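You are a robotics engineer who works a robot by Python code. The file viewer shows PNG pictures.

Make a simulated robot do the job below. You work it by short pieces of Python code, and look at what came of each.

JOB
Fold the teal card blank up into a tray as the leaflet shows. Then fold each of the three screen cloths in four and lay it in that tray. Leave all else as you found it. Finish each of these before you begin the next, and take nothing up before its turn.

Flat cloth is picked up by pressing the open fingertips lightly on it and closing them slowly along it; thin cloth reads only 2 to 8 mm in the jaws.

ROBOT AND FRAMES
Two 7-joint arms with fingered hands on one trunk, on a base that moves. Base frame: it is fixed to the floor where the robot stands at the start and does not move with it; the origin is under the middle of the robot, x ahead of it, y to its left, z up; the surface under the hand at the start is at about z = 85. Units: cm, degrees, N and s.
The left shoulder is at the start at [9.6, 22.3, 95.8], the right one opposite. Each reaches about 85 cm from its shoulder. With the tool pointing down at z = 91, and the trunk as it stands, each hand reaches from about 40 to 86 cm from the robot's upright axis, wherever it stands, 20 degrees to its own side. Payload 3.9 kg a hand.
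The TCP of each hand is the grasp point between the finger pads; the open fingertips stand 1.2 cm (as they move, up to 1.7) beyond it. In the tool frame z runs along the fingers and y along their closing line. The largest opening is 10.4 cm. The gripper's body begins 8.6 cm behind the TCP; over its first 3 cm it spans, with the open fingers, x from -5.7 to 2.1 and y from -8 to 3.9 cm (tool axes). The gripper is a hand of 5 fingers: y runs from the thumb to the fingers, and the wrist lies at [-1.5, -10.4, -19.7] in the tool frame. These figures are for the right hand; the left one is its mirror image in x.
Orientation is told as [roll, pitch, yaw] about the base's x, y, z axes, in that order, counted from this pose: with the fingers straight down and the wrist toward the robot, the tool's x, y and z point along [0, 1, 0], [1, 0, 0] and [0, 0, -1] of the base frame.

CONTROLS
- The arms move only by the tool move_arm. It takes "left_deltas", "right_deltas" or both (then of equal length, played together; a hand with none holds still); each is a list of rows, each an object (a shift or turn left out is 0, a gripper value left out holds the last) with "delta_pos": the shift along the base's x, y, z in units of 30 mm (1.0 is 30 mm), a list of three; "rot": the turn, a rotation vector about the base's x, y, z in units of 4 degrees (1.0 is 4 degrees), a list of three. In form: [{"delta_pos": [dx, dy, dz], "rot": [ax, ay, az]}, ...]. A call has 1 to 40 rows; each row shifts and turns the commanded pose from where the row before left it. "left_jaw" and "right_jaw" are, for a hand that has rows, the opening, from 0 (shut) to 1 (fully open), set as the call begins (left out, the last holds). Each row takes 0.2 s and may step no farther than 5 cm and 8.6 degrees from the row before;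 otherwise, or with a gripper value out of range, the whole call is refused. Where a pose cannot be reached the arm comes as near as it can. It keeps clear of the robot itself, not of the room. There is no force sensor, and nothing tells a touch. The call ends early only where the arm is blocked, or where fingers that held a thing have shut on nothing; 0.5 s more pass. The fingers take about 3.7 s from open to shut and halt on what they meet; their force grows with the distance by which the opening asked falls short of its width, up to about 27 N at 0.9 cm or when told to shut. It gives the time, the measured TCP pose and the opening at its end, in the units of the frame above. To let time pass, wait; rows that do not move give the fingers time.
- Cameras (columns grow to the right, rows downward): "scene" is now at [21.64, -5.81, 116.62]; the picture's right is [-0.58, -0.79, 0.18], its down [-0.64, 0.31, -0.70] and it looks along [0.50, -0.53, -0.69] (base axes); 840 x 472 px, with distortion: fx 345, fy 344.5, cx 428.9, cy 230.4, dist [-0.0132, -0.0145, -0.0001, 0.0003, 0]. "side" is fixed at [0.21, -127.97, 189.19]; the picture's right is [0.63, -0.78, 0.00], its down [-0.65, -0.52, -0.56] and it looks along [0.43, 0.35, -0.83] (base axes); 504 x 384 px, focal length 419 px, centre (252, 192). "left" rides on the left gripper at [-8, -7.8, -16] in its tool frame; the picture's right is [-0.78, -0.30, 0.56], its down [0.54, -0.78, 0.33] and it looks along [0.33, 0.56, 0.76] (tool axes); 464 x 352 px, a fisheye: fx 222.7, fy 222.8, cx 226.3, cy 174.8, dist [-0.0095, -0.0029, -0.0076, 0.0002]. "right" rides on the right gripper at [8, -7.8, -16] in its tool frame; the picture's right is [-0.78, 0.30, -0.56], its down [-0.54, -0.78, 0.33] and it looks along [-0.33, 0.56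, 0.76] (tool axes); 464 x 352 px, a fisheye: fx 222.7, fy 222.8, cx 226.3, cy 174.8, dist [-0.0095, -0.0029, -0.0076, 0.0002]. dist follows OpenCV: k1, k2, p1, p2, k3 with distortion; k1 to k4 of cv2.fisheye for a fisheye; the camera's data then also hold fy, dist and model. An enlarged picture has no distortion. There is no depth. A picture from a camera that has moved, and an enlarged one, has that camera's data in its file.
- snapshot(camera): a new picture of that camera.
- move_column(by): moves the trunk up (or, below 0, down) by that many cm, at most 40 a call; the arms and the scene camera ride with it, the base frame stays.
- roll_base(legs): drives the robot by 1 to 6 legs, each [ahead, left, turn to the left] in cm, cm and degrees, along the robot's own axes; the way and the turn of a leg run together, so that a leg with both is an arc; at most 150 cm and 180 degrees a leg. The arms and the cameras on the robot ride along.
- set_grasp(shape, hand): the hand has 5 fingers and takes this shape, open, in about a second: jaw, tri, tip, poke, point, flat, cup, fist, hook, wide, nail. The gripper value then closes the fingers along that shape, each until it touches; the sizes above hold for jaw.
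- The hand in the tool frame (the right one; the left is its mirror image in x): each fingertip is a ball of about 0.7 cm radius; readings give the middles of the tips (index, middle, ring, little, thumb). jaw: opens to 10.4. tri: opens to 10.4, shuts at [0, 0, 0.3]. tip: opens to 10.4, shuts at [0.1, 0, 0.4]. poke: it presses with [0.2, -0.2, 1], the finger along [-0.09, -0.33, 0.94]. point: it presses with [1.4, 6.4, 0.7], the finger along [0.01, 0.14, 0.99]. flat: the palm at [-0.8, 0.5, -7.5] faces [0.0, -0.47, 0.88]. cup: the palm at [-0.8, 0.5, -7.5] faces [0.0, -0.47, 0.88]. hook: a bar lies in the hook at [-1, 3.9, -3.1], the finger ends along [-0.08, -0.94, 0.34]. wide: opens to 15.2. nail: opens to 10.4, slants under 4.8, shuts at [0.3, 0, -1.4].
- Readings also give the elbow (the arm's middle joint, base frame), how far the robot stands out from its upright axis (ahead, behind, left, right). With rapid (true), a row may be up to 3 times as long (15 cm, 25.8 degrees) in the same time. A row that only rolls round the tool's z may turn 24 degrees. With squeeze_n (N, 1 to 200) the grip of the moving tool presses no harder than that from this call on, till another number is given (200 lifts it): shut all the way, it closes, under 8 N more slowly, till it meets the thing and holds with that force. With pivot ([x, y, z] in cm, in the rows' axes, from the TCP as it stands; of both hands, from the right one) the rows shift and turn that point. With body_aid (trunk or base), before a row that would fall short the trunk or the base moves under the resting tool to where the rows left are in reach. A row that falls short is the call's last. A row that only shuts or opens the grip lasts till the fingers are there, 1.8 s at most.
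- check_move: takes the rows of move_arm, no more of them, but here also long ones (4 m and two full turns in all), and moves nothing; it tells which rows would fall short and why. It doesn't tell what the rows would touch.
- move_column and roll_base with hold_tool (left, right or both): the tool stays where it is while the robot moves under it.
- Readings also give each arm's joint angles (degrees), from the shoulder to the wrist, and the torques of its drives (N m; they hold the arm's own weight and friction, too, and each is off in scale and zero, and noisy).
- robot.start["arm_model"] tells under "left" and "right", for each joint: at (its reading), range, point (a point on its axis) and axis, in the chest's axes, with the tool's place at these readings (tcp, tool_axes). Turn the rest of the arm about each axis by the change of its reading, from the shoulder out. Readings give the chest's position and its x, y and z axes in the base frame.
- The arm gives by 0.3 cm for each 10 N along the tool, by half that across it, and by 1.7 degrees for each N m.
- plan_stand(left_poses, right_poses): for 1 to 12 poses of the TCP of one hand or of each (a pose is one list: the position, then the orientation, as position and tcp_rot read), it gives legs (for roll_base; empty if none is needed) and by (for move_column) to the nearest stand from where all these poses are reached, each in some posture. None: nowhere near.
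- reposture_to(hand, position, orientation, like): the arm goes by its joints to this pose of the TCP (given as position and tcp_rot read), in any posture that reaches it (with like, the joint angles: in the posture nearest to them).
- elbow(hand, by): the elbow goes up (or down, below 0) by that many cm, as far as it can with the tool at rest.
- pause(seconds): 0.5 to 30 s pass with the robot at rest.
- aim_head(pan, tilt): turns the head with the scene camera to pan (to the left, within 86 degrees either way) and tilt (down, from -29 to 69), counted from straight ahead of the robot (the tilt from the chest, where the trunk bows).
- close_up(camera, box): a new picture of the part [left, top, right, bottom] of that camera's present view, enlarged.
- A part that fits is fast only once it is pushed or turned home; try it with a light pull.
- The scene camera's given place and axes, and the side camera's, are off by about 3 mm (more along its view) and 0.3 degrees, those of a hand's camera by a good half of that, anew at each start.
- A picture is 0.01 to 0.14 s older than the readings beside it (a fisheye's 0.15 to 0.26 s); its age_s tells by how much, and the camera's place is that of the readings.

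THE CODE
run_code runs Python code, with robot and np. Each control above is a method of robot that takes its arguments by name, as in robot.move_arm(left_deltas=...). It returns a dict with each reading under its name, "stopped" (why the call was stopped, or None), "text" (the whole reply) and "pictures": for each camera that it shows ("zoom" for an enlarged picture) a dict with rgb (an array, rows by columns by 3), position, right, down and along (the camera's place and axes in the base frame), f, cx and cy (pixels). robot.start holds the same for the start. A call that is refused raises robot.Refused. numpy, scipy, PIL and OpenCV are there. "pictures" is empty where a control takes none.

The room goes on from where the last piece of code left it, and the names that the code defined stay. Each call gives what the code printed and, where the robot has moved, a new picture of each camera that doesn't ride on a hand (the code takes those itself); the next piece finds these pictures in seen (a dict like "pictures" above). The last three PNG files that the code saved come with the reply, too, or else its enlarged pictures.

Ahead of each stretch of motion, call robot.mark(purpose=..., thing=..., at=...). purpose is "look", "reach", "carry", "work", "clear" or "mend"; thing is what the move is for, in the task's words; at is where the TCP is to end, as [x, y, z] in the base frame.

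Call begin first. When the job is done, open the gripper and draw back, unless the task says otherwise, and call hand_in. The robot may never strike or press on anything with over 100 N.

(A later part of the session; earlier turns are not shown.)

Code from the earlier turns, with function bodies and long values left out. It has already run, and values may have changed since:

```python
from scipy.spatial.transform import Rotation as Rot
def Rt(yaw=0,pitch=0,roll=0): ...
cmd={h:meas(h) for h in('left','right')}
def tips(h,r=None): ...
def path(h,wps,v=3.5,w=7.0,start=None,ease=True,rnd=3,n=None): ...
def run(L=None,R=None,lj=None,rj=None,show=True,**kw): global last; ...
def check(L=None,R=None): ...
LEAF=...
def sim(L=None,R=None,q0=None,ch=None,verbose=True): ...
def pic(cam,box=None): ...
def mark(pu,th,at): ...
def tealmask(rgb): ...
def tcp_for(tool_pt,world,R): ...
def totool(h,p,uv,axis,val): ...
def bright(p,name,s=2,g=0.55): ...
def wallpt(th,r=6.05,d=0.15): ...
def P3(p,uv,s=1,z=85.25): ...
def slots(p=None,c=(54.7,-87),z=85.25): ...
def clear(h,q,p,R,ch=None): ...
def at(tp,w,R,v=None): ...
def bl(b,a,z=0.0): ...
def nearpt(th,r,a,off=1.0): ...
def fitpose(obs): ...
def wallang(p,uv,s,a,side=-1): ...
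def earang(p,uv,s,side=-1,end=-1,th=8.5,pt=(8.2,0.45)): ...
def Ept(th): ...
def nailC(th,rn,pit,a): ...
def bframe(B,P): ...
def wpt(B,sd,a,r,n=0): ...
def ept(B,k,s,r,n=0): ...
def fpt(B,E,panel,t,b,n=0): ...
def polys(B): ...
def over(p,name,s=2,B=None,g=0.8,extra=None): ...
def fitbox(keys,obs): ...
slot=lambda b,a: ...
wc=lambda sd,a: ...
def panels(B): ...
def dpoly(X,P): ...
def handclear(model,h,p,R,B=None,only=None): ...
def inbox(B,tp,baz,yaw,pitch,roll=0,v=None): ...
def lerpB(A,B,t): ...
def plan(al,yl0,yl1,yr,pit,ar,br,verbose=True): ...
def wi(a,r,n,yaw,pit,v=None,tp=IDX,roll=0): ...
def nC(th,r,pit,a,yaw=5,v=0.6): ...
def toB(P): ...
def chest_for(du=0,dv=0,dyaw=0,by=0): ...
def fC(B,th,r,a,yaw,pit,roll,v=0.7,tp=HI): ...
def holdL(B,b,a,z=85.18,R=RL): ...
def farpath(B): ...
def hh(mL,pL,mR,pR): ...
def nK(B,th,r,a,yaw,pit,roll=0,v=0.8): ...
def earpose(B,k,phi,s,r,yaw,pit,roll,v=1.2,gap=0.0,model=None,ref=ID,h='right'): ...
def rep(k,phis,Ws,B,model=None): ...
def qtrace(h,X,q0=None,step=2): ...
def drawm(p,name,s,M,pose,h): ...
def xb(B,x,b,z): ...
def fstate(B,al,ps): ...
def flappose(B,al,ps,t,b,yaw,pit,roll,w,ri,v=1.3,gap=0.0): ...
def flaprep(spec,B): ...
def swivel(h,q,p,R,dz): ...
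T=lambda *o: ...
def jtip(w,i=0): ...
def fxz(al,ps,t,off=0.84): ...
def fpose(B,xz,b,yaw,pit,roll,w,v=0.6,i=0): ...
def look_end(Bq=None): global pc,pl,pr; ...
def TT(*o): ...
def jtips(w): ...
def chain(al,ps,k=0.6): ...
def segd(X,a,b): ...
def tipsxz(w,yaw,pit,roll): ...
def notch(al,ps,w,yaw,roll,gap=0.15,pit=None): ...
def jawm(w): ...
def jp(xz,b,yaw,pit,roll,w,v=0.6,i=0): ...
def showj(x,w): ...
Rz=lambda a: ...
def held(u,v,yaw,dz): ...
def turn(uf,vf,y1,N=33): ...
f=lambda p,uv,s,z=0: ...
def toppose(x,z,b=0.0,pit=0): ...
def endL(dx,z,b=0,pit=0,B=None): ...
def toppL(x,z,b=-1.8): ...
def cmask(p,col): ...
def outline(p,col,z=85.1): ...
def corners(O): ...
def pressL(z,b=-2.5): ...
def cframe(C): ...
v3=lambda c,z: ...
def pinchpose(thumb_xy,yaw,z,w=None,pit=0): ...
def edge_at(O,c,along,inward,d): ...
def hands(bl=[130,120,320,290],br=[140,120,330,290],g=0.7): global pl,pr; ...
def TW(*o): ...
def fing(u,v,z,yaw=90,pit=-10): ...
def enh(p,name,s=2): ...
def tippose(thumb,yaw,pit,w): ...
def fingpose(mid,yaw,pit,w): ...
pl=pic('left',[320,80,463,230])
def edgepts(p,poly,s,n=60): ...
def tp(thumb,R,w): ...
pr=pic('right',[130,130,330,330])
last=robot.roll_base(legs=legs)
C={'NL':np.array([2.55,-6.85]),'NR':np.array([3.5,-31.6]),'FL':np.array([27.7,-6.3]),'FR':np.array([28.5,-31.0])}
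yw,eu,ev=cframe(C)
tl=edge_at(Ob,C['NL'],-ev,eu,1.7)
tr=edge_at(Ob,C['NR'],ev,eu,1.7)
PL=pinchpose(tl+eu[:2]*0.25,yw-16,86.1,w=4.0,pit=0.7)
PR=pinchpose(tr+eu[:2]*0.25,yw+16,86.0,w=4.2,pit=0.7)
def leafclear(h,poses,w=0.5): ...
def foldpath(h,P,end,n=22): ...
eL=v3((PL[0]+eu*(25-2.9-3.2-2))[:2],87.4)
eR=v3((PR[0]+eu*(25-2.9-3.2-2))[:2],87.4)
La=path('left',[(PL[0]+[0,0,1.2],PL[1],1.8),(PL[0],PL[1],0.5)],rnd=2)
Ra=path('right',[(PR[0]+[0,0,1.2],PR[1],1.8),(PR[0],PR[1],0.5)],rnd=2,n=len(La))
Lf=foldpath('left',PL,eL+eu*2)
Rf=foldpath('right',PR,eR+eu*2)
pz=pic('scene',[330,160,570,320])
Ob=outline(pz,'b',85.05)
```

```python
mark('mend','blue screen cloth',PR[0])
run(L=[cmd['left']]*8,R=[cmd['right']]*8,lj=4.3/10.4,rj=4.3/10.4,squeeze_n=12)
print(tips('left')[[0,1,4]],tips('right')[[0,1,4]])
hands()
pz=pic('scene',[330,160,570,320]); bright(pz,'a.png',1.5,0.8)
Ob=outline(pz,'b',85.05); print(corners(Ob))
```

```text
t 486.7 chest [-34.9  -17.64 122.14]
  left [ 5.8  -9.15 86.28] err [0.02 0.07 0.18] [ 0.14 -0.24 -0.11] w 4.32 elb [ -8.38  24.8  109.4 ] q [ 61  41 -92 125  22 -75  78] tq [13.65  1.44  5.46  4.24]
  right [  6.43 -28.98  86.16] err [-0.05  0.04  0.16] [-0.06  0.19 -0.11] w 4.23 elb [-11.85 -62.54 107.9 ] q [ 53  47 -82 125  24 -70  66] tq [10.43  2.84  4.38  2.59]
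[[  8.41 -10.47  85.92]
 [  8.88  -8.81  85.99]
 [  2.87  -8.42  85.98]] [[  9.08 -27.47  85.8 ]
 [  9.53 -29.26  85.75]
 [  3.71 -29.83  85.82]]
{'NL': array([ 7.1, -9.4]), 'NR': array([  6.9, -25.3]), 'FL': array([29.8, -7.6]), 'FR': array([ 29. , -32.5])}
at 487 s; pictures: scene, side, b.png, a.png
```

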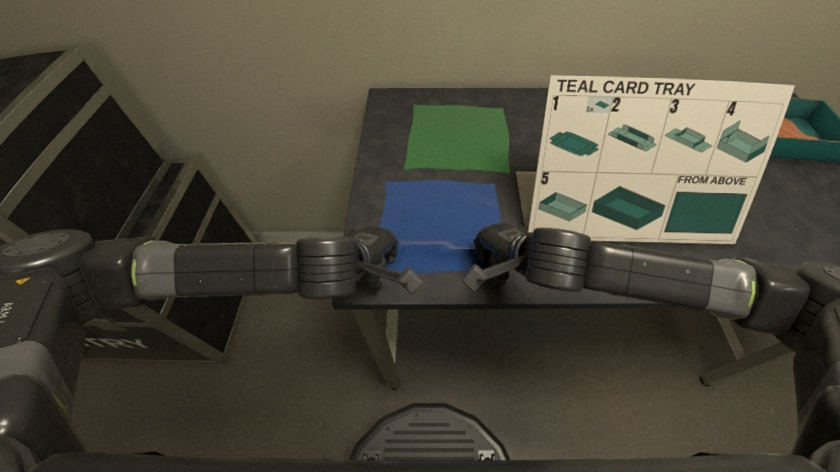

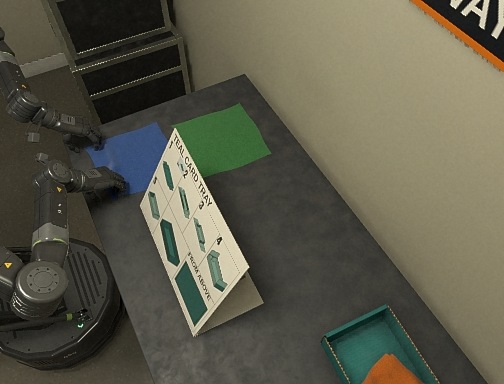

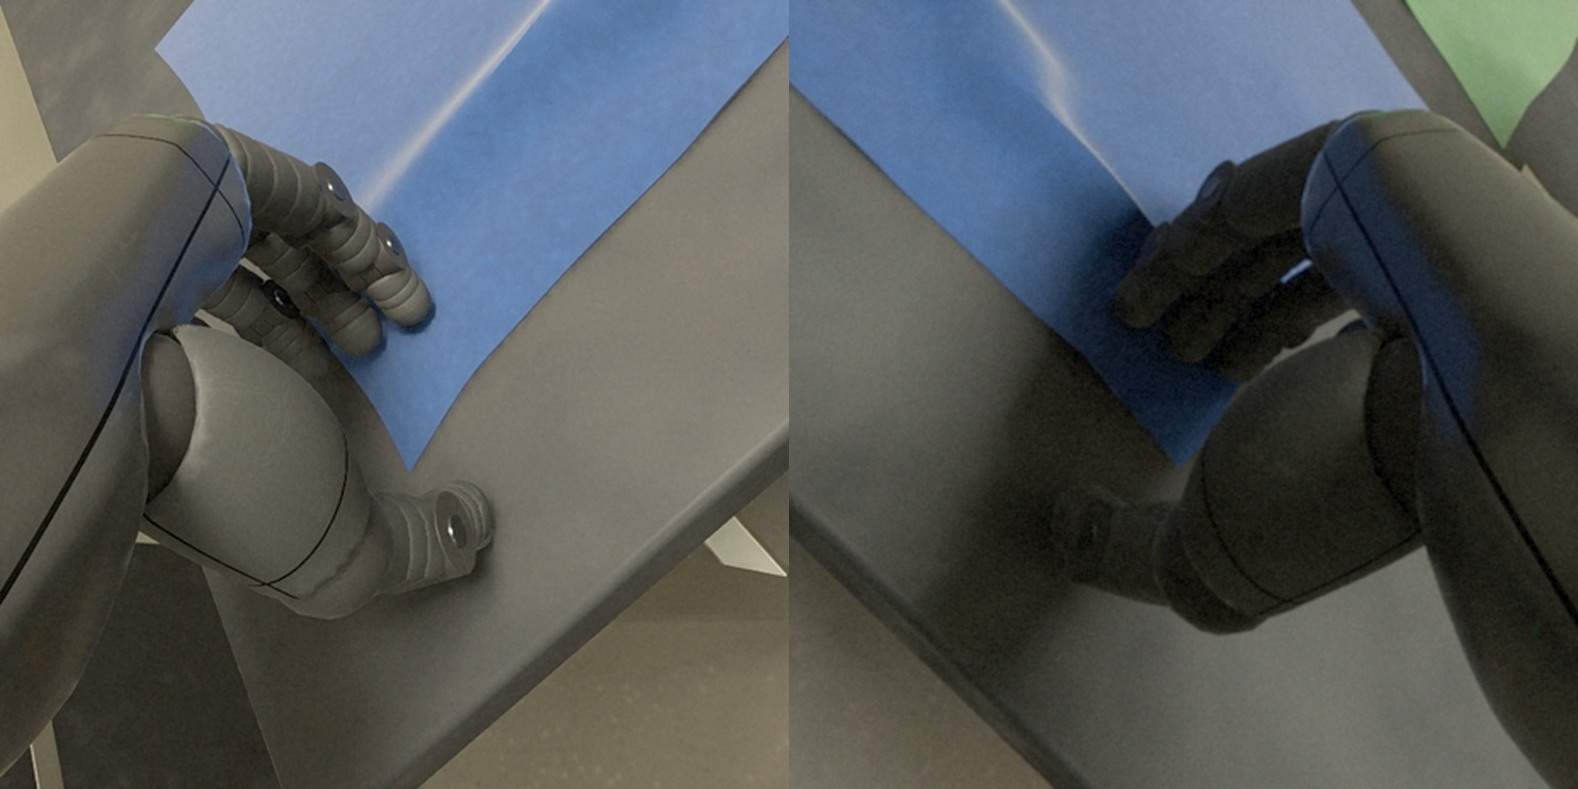

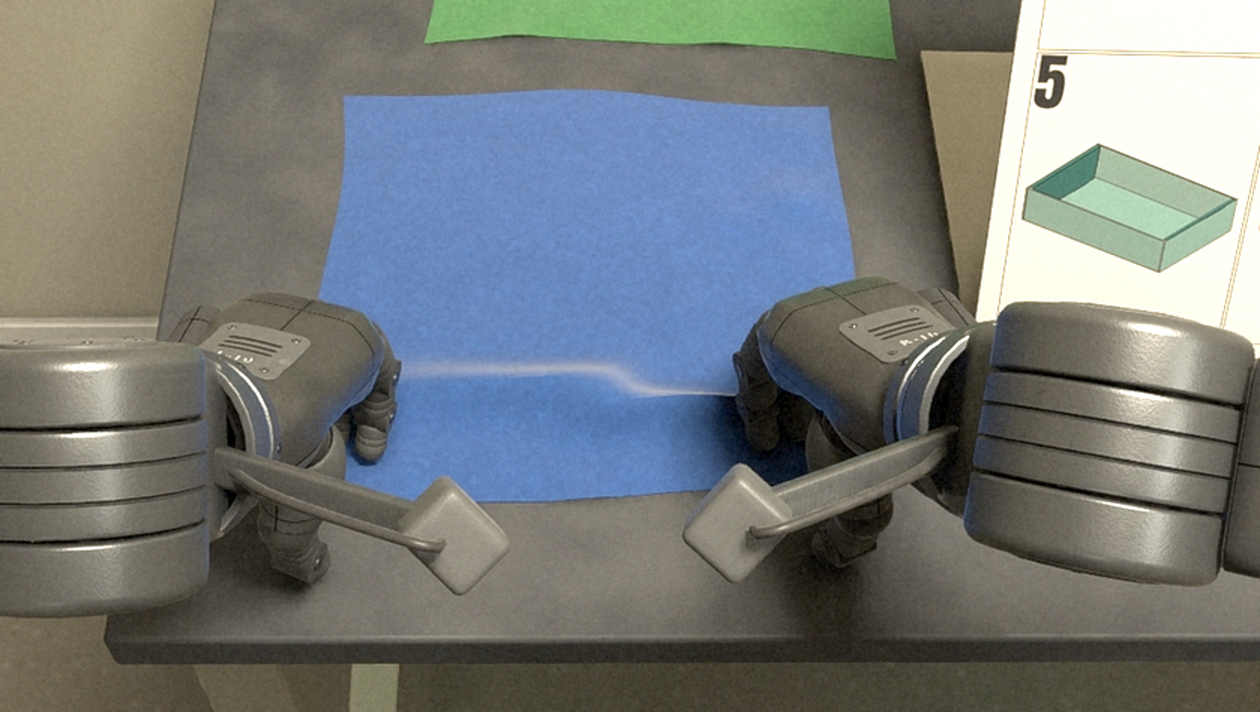

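```python
for uv in ((410,372),(500,370),(600,370),(650,390),(730,394)): print(uv,P3(pz,uv,1.5,86.3))
Ol=outline(pl,'b',85.05); Or=outline(pr,'b',85.05)
print('cornerL',P3(pl,(411,470),1.7,85.1),'cornerR',P3(pr,(1181-789,465),1.7,85.1))
print('hemL',[P3(pl,uv,1.7,85.1)[:2] for uv in ((440,415),(470,378),(520,322),(600,240))])
print('hemR',[P3(pr,(uv[0]-789,uv[1]),1.7,85.1)[:2] for uv in ((1130,410),(1085,355),(1000,283),(900,190))])
print('crestL',P3(pl,(375,195),1.7,86.3),'crestR',P3(pr,(1150-789,222),1.7,86.6))
```

```text
(410, 372) [ 11.88 -11.95  86.3 ]
(500, 370) [ 11.98 -15.93  86.3 ]
(600, 370) [ 11.98 -20.36  86.3 ]
(650, 390) [ 10.92 -22.52  86.3 ]
(730, 394) [ 10.71 -26.01  86.3 ]
cornerL [ 5.17 -7.51 85.1 ] cornerR [  6.94 -31.33  85.1 ]
hemL [array([ 5.74, -9.02]), array([  5.9 , -10.27]), array([  6.04, -12.22]), array([  6.11, -15.11])]
hemR [array([  6.92, -29.27]), array([  7.03, -27.39]), array([  6.61, -24.53]), array([  6.31, -21.26])]
crestL [ 11.79 -11.59  86.3 ] crestR [ 10.42 -26.02  86.6 ]
at 487 s; pictures: none, as the robot has not moved
```

```python
def fingposeH(h,mid,yaw,pit,w):
    R=Rt(yaw,pit); T=jtips(w)*np.array([1 if h=='right' else -1,1,1]); return (np.array(mid,float)-R@((T[0]+T[1])/2),R)
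mL=tips('left')[:2].mean(0); mR=tips('right')[:2].mean(0); print(mL,mR)
def drag(h,m,yaw,z,offs): return [fingposeH(h,v3(m[:2]+np.array(o),z),yaw,-4,4.3) for o in offs]
wl=drag('left',mL,yw-16,85.66,[(0,0),(-2.6,0.2),(-3.3,1.5),(-3.4,3.5)]); wr=drag('right',mR,yw+16,85.58,[(0,0),(-3.3,0.2),(-4.1,1.5),(-4.2,3.5)])
Lr=path('left',[wl[0]+(0.3,)]+wl[1:],v=0.7,rnd=2,n=13); Rr=path('right',[wr[0]+(0.3,)]+wr[1:],v=0.75,rnd=2,n=13)
sim(L=Lr,R=Rr)
run(L=Lr,R=Rr)
print(tips('left')[[0,1,4]],tips('right')[[0,1,4]])
hands()
pz=pic('scene',[310,160,550,320]); bright(pz,'a.png',1.5,0.8)
Ob=outline(pz,'b',85.05); print(corners(Ob))
```

```text
[ 8.64 -9.64 85.96] [  9.3  -28.36  85.78]
13 rows {'left -ikerr': (-0.0, 12, ''), 'left elbowbend': (122.9, 1, ''), 'left limit': (13.7, 12, 4), 'left leaflet': (26.9, 1, 'palm'), 'left wall': (59.3, 1, 'palm'), 'left table': (8.0, 12, 'palm'), 'right -ikerr': (-0.0, 12, ''), 'right elbowbend': (123.3, 1, ''), 'right limit': (15.0, 8, 4), 'right leaflet': (8.2, 0, 'palm'), 'right wall': (58.5, 1, 'palm'), 'right table': (7.9, 0, 'palm'), 'arms': (1.9, 1, ('cam', 'cam'))}
   left end q [ 62  48 -93 130  27 -75  76] elbow [-10.49  27.74 110.49]
   right end q [ 53  41 -83 128  26 -80  69] elbow [-10.22 -59.67 106.43]
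t 489.8 chest [-34.95 -17.6  122.18]
  left [ 2.46 -5.67 86.38] err [ 0.02 -0.    0.14] [-0.39 -0.31 -0.19] w 4.35 elb [-10.88  27.86 110.4 ] q [ 60  48 -92 131  27 -74  75] tq [12.16  2.43  5.82  3.8 ]
  right [  2.23 -25.42  86.34] err [-0.09  0.08  0.18] [-0.06 -0.13 -0.2 ] w 4.18 elb [ -9.97 -59.56 106.4 ] q [ 53  40 -84 128  25 -81  70] tq [9.56 1.51 3.66 2.62]
[[ 5.08 -6.89 85.85]
 [ 5.43 -5.35 85.89]
 [-0.48 -4.93 86.32]] [[  4.64 -23.92  85.72]
 [  5.21 -25.61  85.73]
 [ -0.51 -26.27  86.22]]
{'NL': array([ 4.4, -5.2]), 'NR': array([  6., -26.]), 'FL': array([26.8, -4.7]), 'FR': array([ 26.1, -29.4])}
at 490 s; pictures: scene, side, b.png, a.png
```

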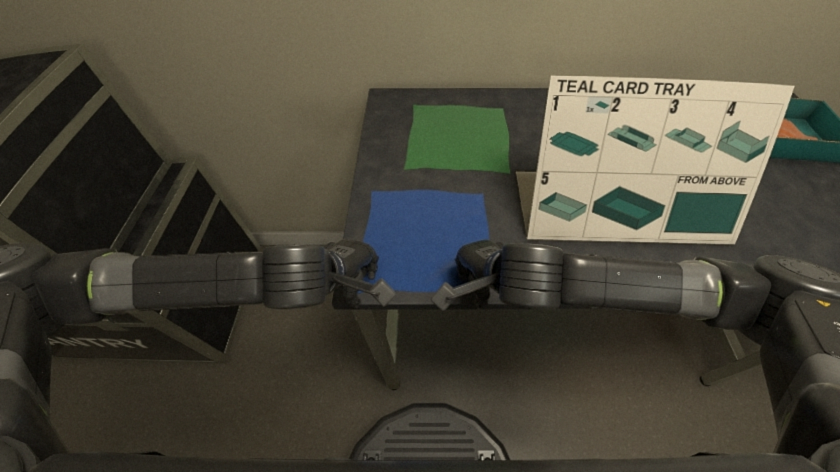

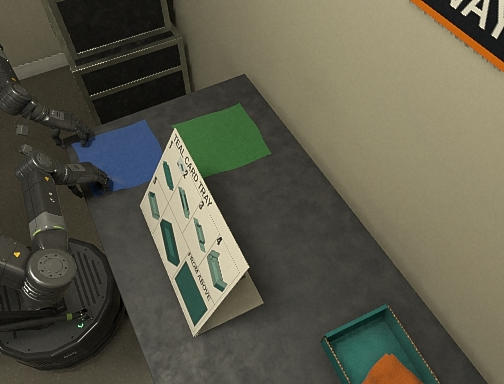

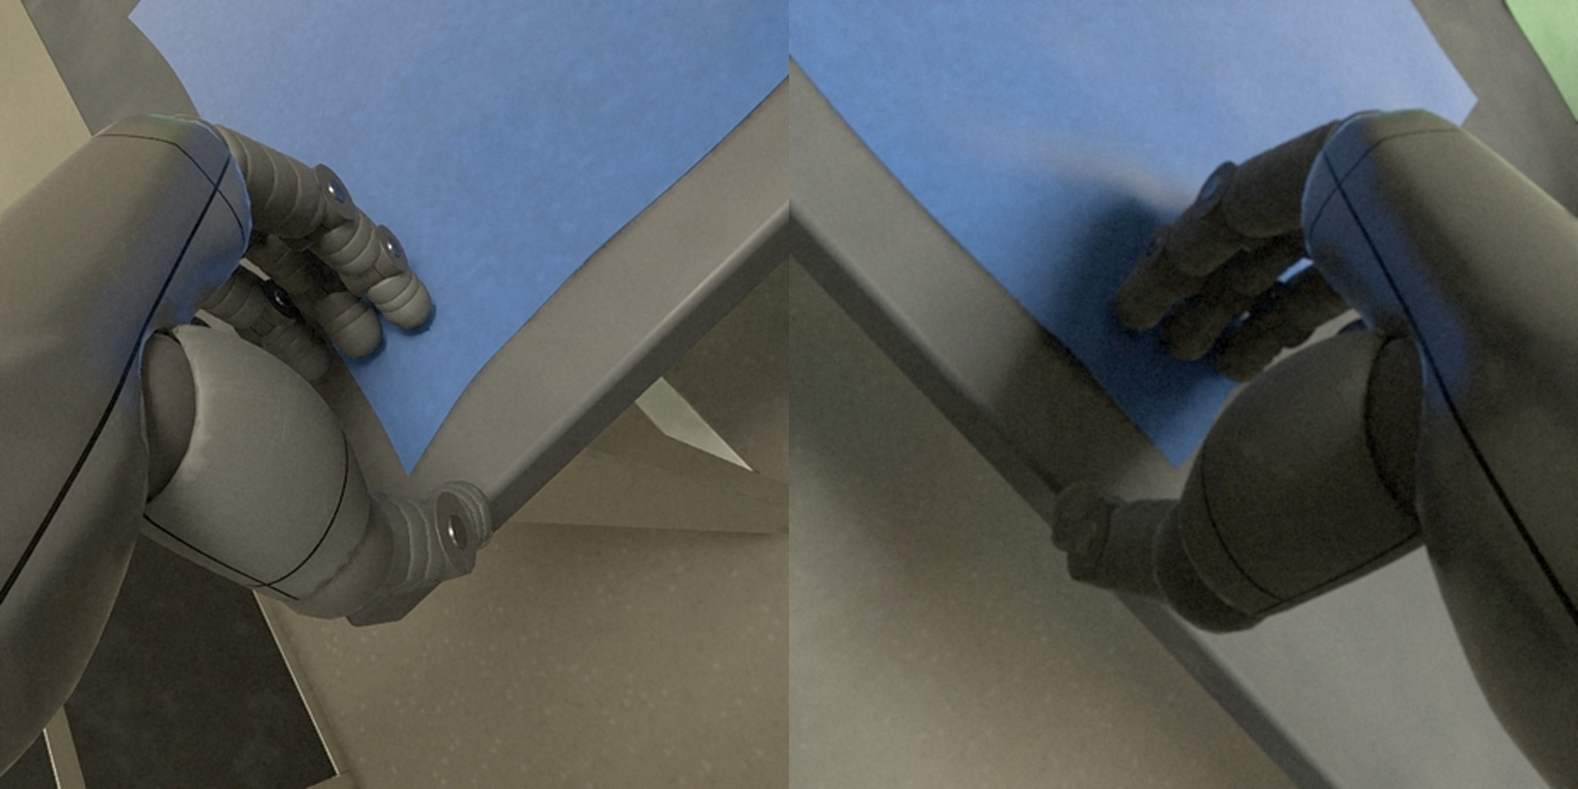

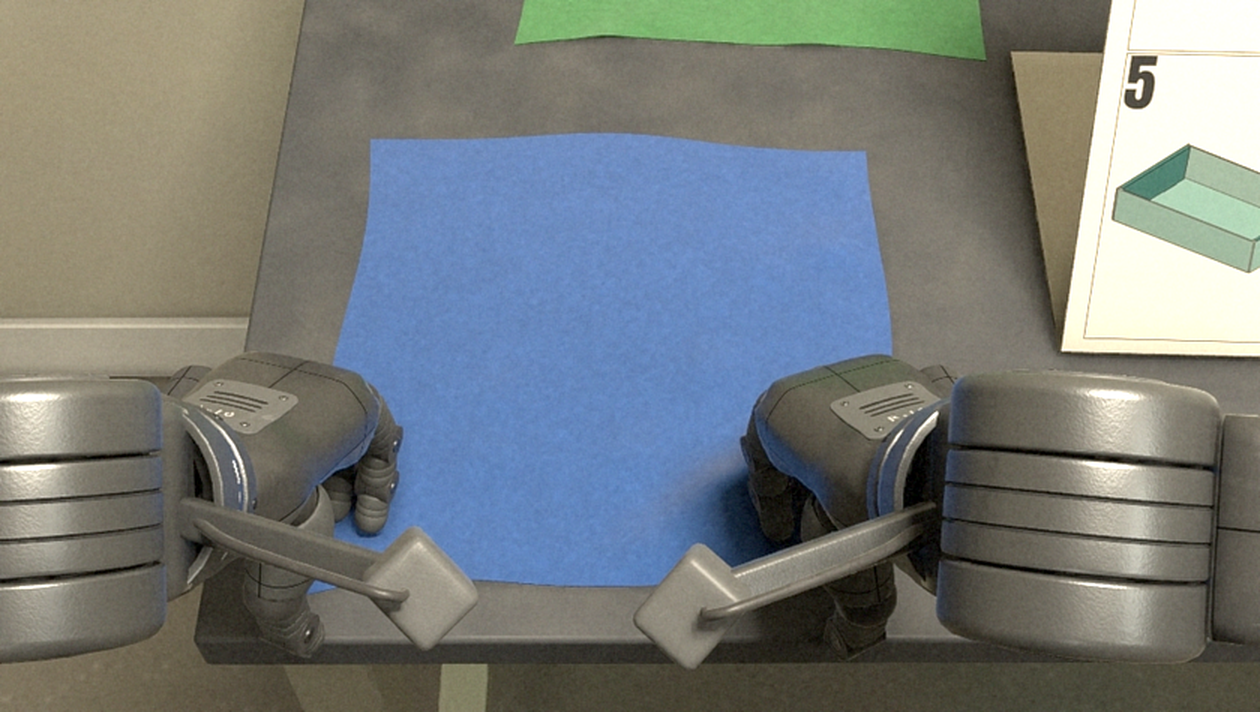

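```python
cL=P3(pl,(411,473),1.7,85.1)[:2]; cR=P3(pr,(1179-789,468),1.7,85.1)[:2]
hL=P3(pl,(440,420),1.7,85.1)[:2]; hR=P3(pr,(1128-789,412),1.7,85.1)[:2]; print(cL,cR,hL,hR)
yw=-0.5
tl=np.array([hL[0]+0.35,cL[1]-1.8]); tr=np.array([hR[0]+0.35,cR[1]+1.6])
PL=pinchpose(tl,yw-17,85.88,w=4.3,pit=-0.8); PR=pinchpose(tr,yw+17,85.74,w=4.3,pit=-0.8); print(PL[0],PR[0])
def hop(h,P): 
    p0,R0_=cmd[h]; return path(h,[(p0+[0,0,1.0],R0_,0.6),(P[0]+[0,0,1.2],P[1],1.2),(P[0],P[1],0.5)],rnd=2,n=9)
Lr=hop('left',PL); Rr=hop('right',PR); sim(L=Lr,R=Rr)
mark('reach','blue screen cloth',PR[0])
run(L=Lr,R=Rr)
print(tips('left')[[0,1,4]],tips('right')[[0,1,4]])
def fwd(P,d): return (P[0]+P[1][:,1]*np.array([1,1,0])*d,P[1])
run(L=path('left',[fwd(PL,0.6)],n=5,rnd=1),R=path('right',[fwd(PR,0.6)],n=5,rnd=1),lj=2.6/10.4,rj=2.6/10.4,squeeze_n=7.5)
print(tips('left')[[0,1,4]],tips('right')[[0,1,4]])
hands()
```

```text
[ 1.79 -3.89] [  2.67 -27.86] [ 2.28 -5.41] [  2.65 -25.75]
[ 5.43 -6.58 85.88] [  5.81 -25.43  85.74]
9 rows {'left -ikerr': (-0.0, 8, ''), 'left elbowbend': (125.4, 8, ''), 'left limit': (13.1, 1, 4), 'left leaflet': (29.5, 8, 'palm'), 'left wall': (59.7, 8, 'palm'), 'left table': (7.7, 8, 'palm'), 'right -ikerr': (-0.0, 8, ''), 'right elbowbend': (123.0, 8, ''), 'right limit': (15.3, 1, 4), 'right leaflet': (10.6, 8, 'palm'), 'right wall': (59.3, 6, 'palm'), 'right table': (7.5, 8, 'palm'), 'arms': (1.8, 4, ('cam', 'cam'))}
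   left end q [ 61  46 -92 125  25 -69  72] elbow [-10.15  27.22 110.15]
   right end q [ 53  40 -83 123  24 -75  69] elbow [ -9.97 -59.36 106.56]
t 492.2 chest [-34.97 -17.58 122.22]
  left [ 5.48 -6.51 86.24] err [0.05 0.07 0.36] [ 0.1  -0.35  0.16] w 4.35 elb [-10.16  27.19 110.6 ] q [ 62  47 -92 126  25 -70  72] tq [12.4   1.83  5.55  3.52]
  right [  5.86 -25.31  86.15] err [0.05 0.12 0.41] [-0.13 -0.25  0.26] w 4.32 elb [ -9.51 -59.37 106.7 ] q [ 54  40 -83 123  24 -76  69] tq [9.34 1.89 3.38 2.41]
[[ 8.06 -7.93 85.83]
 [ 8.48 -6.33 85.91]
 [ 2.59 -5.62 86.02]] [[  8.31 -23.83  85.69]
 [  8.87 -25.53  85.7 ]
 [  3.12 -26.12  85.86]]
STOPPED time: 494.3
left_position: [35.25, -30.9, 86.31]
left_tcp_rot: [-0.1, 0.0, -40.5]
left_width: 2.75
left_shape: jaw
left_fingertips: [[-0.65, 2.21, 0.48], [1.11, 2.23, 0.45], [2.69, 2.13, 0.0], [4.28, 2.32, -1.14], [0.02, -2.11, 0.34]]
left_joint angles: [61.8, 46.4, -91.6, 125.2, 25.4, -68.9, 72.1]
left_joint torques: [14.53, 1.78, 7.3, 4.43, -0.24, 0.29, 0.06]
left_elbow: [33.7, 6.5, 110.5]
right_position: [28.44, -47.9, 86.12]
right_tcp_rot: [-0.1, 0.4, -6.2]
right_width: 2.19
right_shape: jaw
right_fingertips: [[0.52, 1.64, 0.41], [-1.12, 1.68, 0.3], [-2.71, 1.27, -0.03], [-4.27, 1.52, -1.1
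t 494.3 chest [-34.9  -17.57 122.21]
  left [ 6.08 -6.76 86.31] err [0. 0. 0.] [0. 0. 0.] w 2.75 elb [ -9.99  27.05 110.5 ] q [ 62  46 -92 125  25 -69  72] tq [14.53  1.78  7.3   4.43]
  right [  6.48 -25.07  86.12] err [0. 0. 0.] [0. 0. 0.] w 2.19 elb [ -9.31 -59.07 106.7 ] q [ 54  39 -83 122  24 -76  68] tq [11.45  1.31  4.77  2.64]
[[ 8.   -8.04 85.83]
 [ 8.54 -6.37 85.86]
 [ 4.08 -6.11 85.97]] [[  7.89 -24.09  85.7 ]
 [  8.41 -25.65  85.81]
 [  4.99 -25.45  85.95]]
at 494 s; pictures: scene, side, b.png
```

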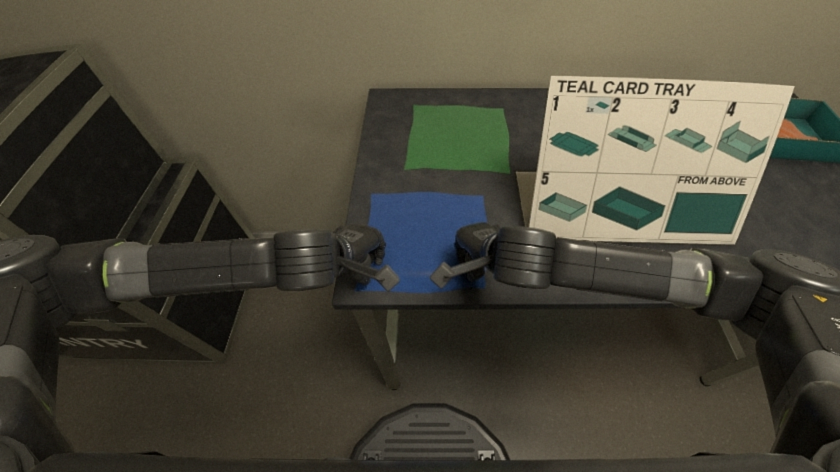

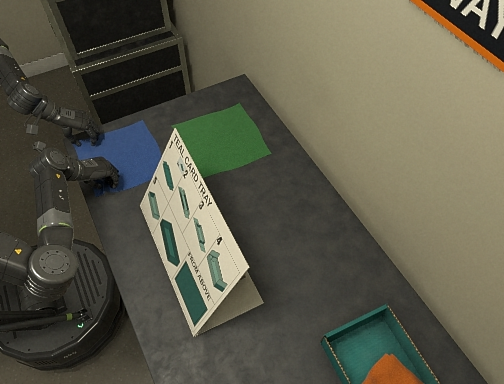

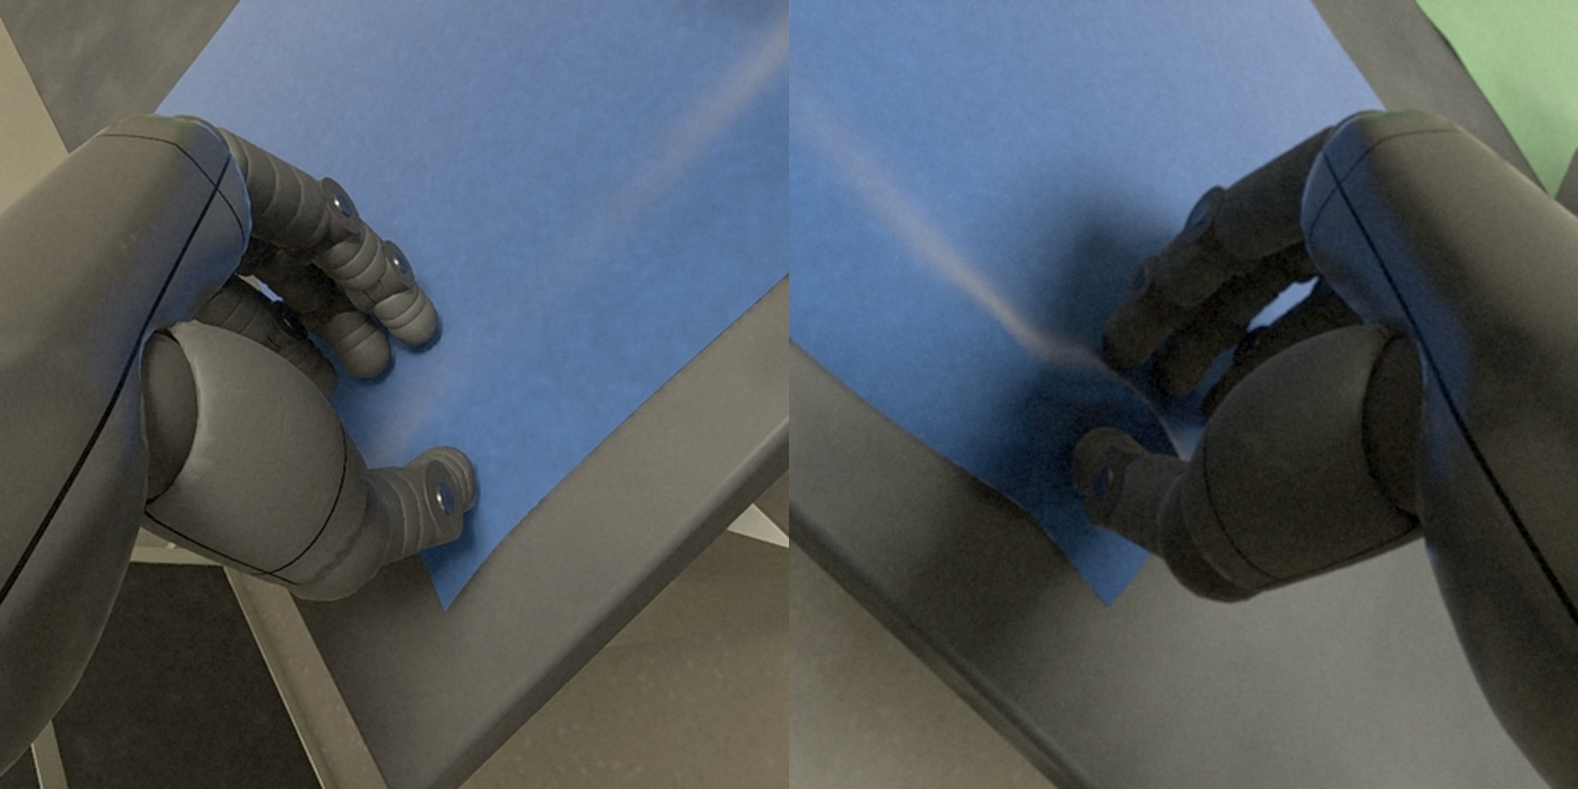

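```python
print(last['stopped']); print(last['text'][600:])
for h in ('left','right'): print(np.array(last[h+'_fingertips']))
pz=pic('scene',[310,160,550,320]); bright(pz,'a.png',1.5,0.8)
```

```text
stopped in row 5 (left hand): the held thing left the tool; the commanded pose is now the measured one
8], [0.06, -1.53, 0.18]]
right_joint angles: [54.5, 39.3, -83.1, 122.4, 24.0, -75.7, 68.4]
right_joint torques: [11.45, 1.31, 4.77, 2.64, -0.42, 0.16, 0.01]
right_elbow: [0.6, -73.0, 106.7]
left joints allow a turn about the tool's z of: [230.0, -100.0]
right joints allow a turn about the tool's z of: [50.0, -230.0]
trunk travel left (down, up): [-33.6, 5.5]
robot x, y, heading: [-4.48, -25.61, -23.0]
stands out: [45.0, 34.0, 51.0, 48.0]
chest position: [-6.69, -24.8, 122.21]
chest axes: [[0.9205, -0.3906, -0.0127], [0.3907, 0.9205, -0.0002], [0.0118, -0.0048, 0.9999]]
head pan, tilt: [0.0, 54.0]
stopped in row 5 (left hand): the held thing left the tool; the commanded pose is now the measured one
[[-0.65  2.21  0.48]
 [ 1.11  2.23  0.45]
 [ 2.69  2.13  0.  ]
 [ 4.28  2.32 -1.14]
 [ 0.02 -2.11  0.34]]
[[ 0.52  1.64  0.41]
 [-1.12  1.68  0.3 ]
 [-2.71  1.27 -0.03]
 [-4.27  1.52 -1.18]
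 [ 0.06 -1.53  0.18]]
at 494 s; pictures: a.png
```

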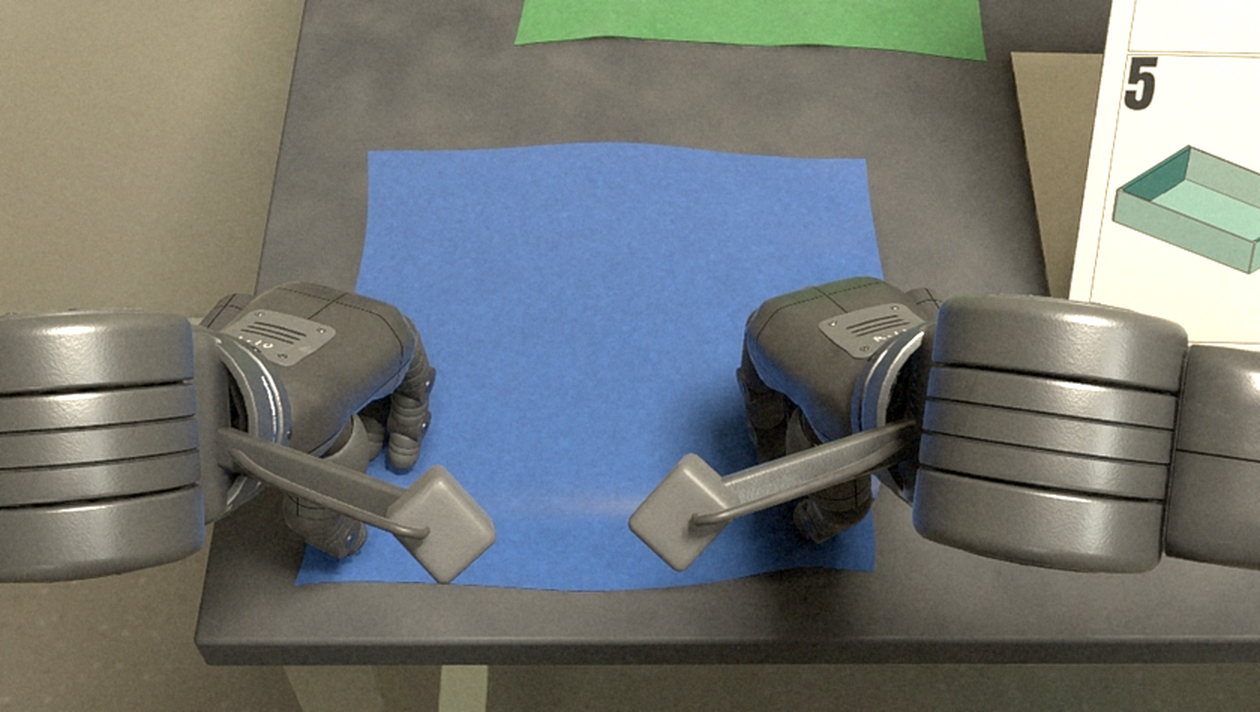

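```python
hL=P3(pl,(487,555),1.7,85.1)[:2]; cL=P3(pl,(445,609),1.7,85.1)[:2]; cR=P3(pr,(1110-789,606),1.7,85.1)[:2]; hR=P3(pr,(1062-789,548),1.7,85.1)[:2]; print(cL,hL,cR,hR)
tl=np.array([hL[0]+0.4,cL[1]-1.8]); tr=np.array([hR[0]+0.4,cR[1]+1.5])
PL=pinchpose(tl,yw-17,85.76,w=4.3,pit=0.1); PR=pinchpose(tr,yw+17,85.62,w=4.3,pit=0.1); print(PL[0],PR[0])
def hop2(h,P): 
    p0,R0_=cmd[h]; return path(h,[(p0+[0,0,0.9],R0_,0.5),(P[0]+[0,0,1.4],P[1],0.4),(P[0],P[1],0.5)],rnd=2,n=8)
Lr=hop2('left',PL); Rr=hop2('right',PR); sim(L=Lr,R=Rr)
run(L=Lr[:2],R=Rr[:2],show=False)
run(L=Lr[2:],R=Rr[2:],lj=4.3/10.4,rj=4.3/10.4,squeeze_n=12)
print(tips('left')[[0,1,4]],tips('right')[[0,1,4]])
hands()
```

```text
[ 2.4  -3.75] [ 2.58 -5.4 ] [  2.94 -27.82] [  3.1  -26.01]
[ 5.78 -6.43 85.76] [  6.31 -25.49  85.62]
8 rows {'left -ikerr': (-0.0, 7, ''), 'left elbowbend': (125.1, 7, ''), 'left limit': (17.6, 3, 4), 'left leaflet': (29.4, 0, 'palm'), 'left wall': (59.1, 0, 'palm'), 'left table': (7.6, 7, 'palm'), 'right -ikerr': (-0.0, 7, ''), 'right elbowbend': (122.5, 0, ''), 'right limit': (20.3, 3, 4), 'right leaflet': (10.2, 7, 'palm'), 'right wall': (58.7, 0, 'palm'), 'right table': (7.4, 7, 'palm'), 'arms': (1.5, 1, ('cam', 'cam'))}
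   left end q [ 61  47 -92 125  24 -69  72] elbow [-10.23  27.38 110.17]
   right end q [ 53  40 -83 123  22 -74  69] elbow [ -9.98 -59.44 106.64]
t 497.2 chest [-35.03 -17.59 122.23]
  left [ 5.84 -6.45 86.21] err [ 0.06 -0.02  0.45] [-0.03 -0.1   0.16] w 4.42 elb [-10.33  27.34 110.4 ] q [ 61  47 -91 126  25 -69  72] tq [10.51  1.63  3.11  2.59]
  right [  6.37 -25.47  86.12] err [0.06 0.01 0.5 ] [-0.32  0.01 -0.14] w 4.4 elb [ -9.61 -59.41 106.6 ] q [ 54  40 -83 123  23 -76  69] tq [7.64 2.11 1.75 1.65]
[[ 8.24 -7.82 85.91]
 [ 8.78 -6.19 85.91]
 [ 3.19 -5.5  85.94]] [[  8.93 -24.12  85.7 ]
 [  9.54 -25.66  85.66]
 [  3.46 -26.41  85.97]]
at 497 s; pictures: scene, side, b.png
```

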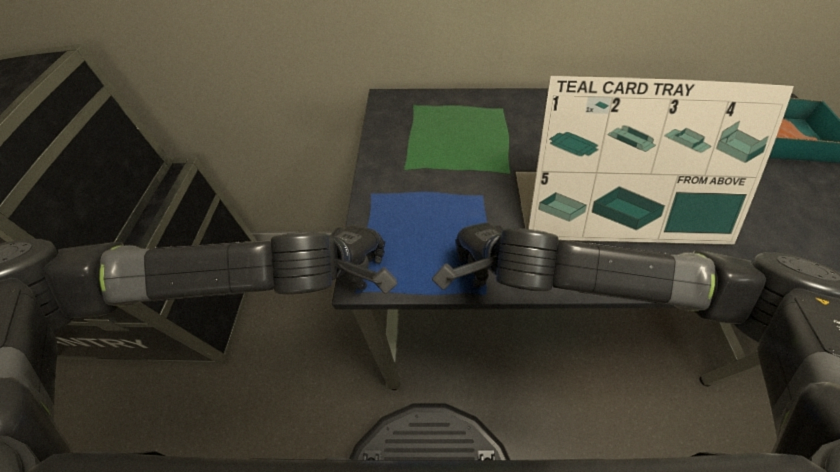

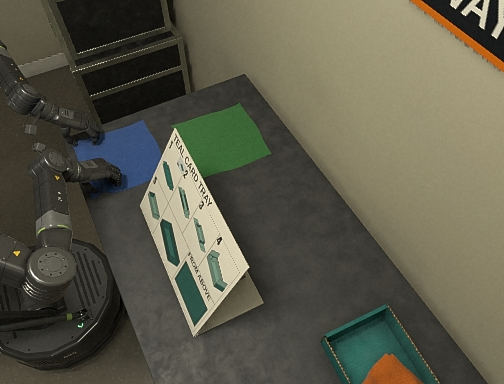

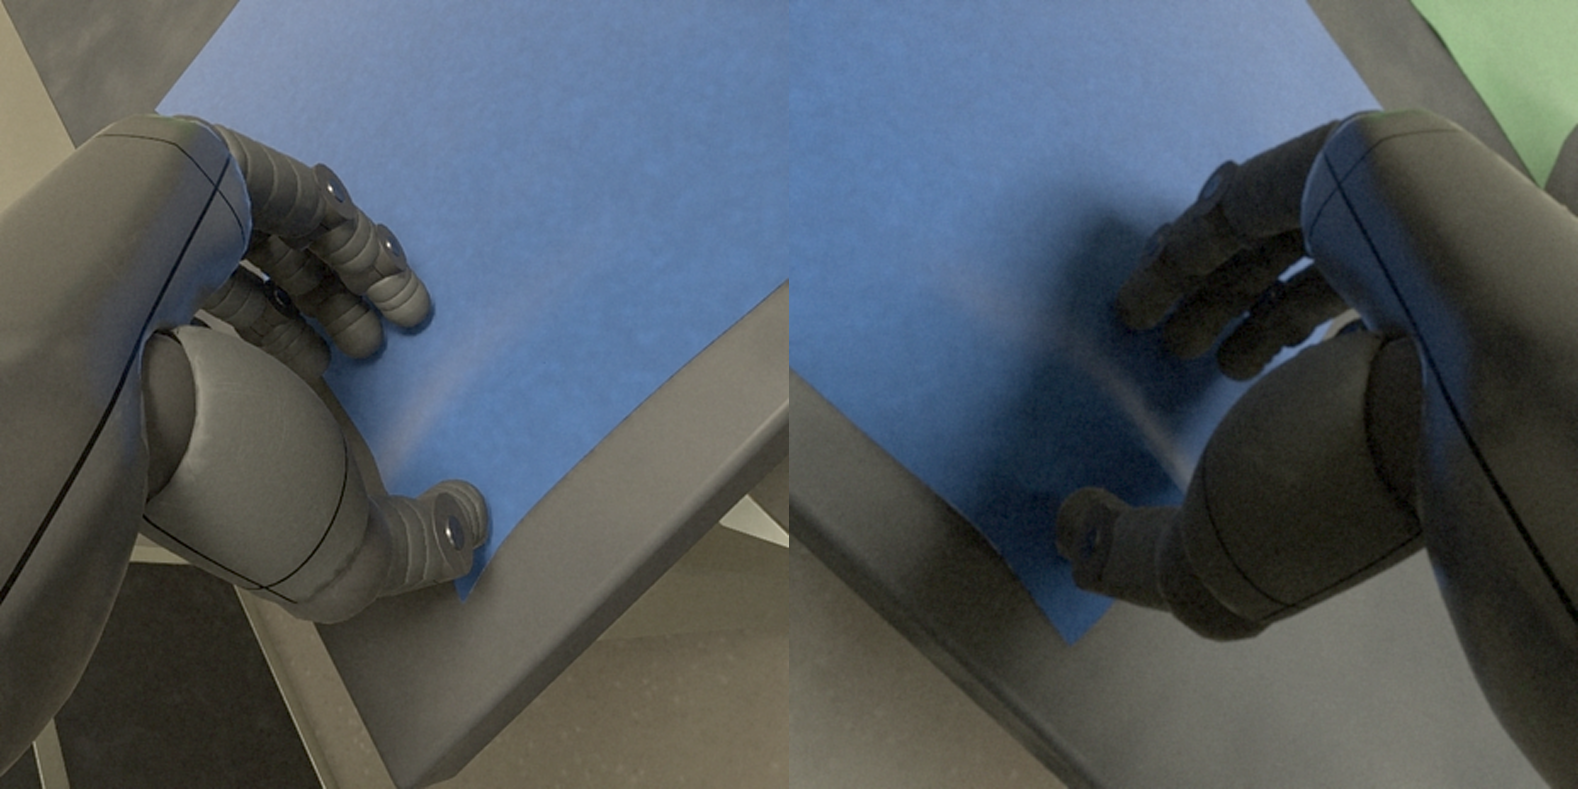

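```python
def closing(P,n=12,adv=1.2,dith=0.35,dz=0.05):
    out=[]
    for i in range(n):
        s=(i+1)/n; ax=P[1][:,0]
        Rm=Rot.from_rotvec(ax*np.radians(dith*np.sin(2*np.pi*(i+1)/6))).as_matrix()@P[1]
        out.append((P[0]+P[1][:,1]*np.array([1,1,0])*adv*s+[0,0,dz*s],Rm))
    return out
run(L=closing(PL),R=closing(PR),lj=0,rj=0,squeeze_n=7.5)
print(tips('left')[[0,1,4]],tips('right')[[0,1,4]])
hands()
pz=pic('scene',[310,160,550,320]); bright(pz,'a.png',1.5,0.8)
Ob=outline(pz,'b',85.05); print(corners(Ob))
```

```text
t 500.1 chest [-35.14 -17.59 122.22]
  left [ 6.87 -6.91 86.33] err [-0.06 -0.12  0.52] [ 0.06  0.19 -0.04] w 0.0 elb [ -9.65  26.76 110.5 ] q [ 62  46 -91 123  27 -68  71] tq [10.55  2.23  3.96  1.58]
  right [  7.32 -25.09  86.11] err [-0.14  0.06  0.44] [-0.03  0.1   0.26] w 0.09 elb [ -9.26 -58.93 106.6 ] q [ 54  39 -82 121  24 -74  67] tq [9.03 2.85 2.75 0.4 ]
[[ 6.64 -7.52 86.  ]
 [ 7.32 -5.85 85.87]
 [ 5.75 -6.55 85.96]] [[  6.91 -24.67  85.84]
 [  7.52 -26.24  85.85]
 [  5.69 -25.56  85.95]]
{'NL': array([ 4.7, -4.8]), 'NR': array([  3.3, -23.2]), 'FL': array([25. , -4.4]), 'FR': array([ 24.3, -29.3])}
at 500 s; pictures: scene, side, b.png, a.png
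```

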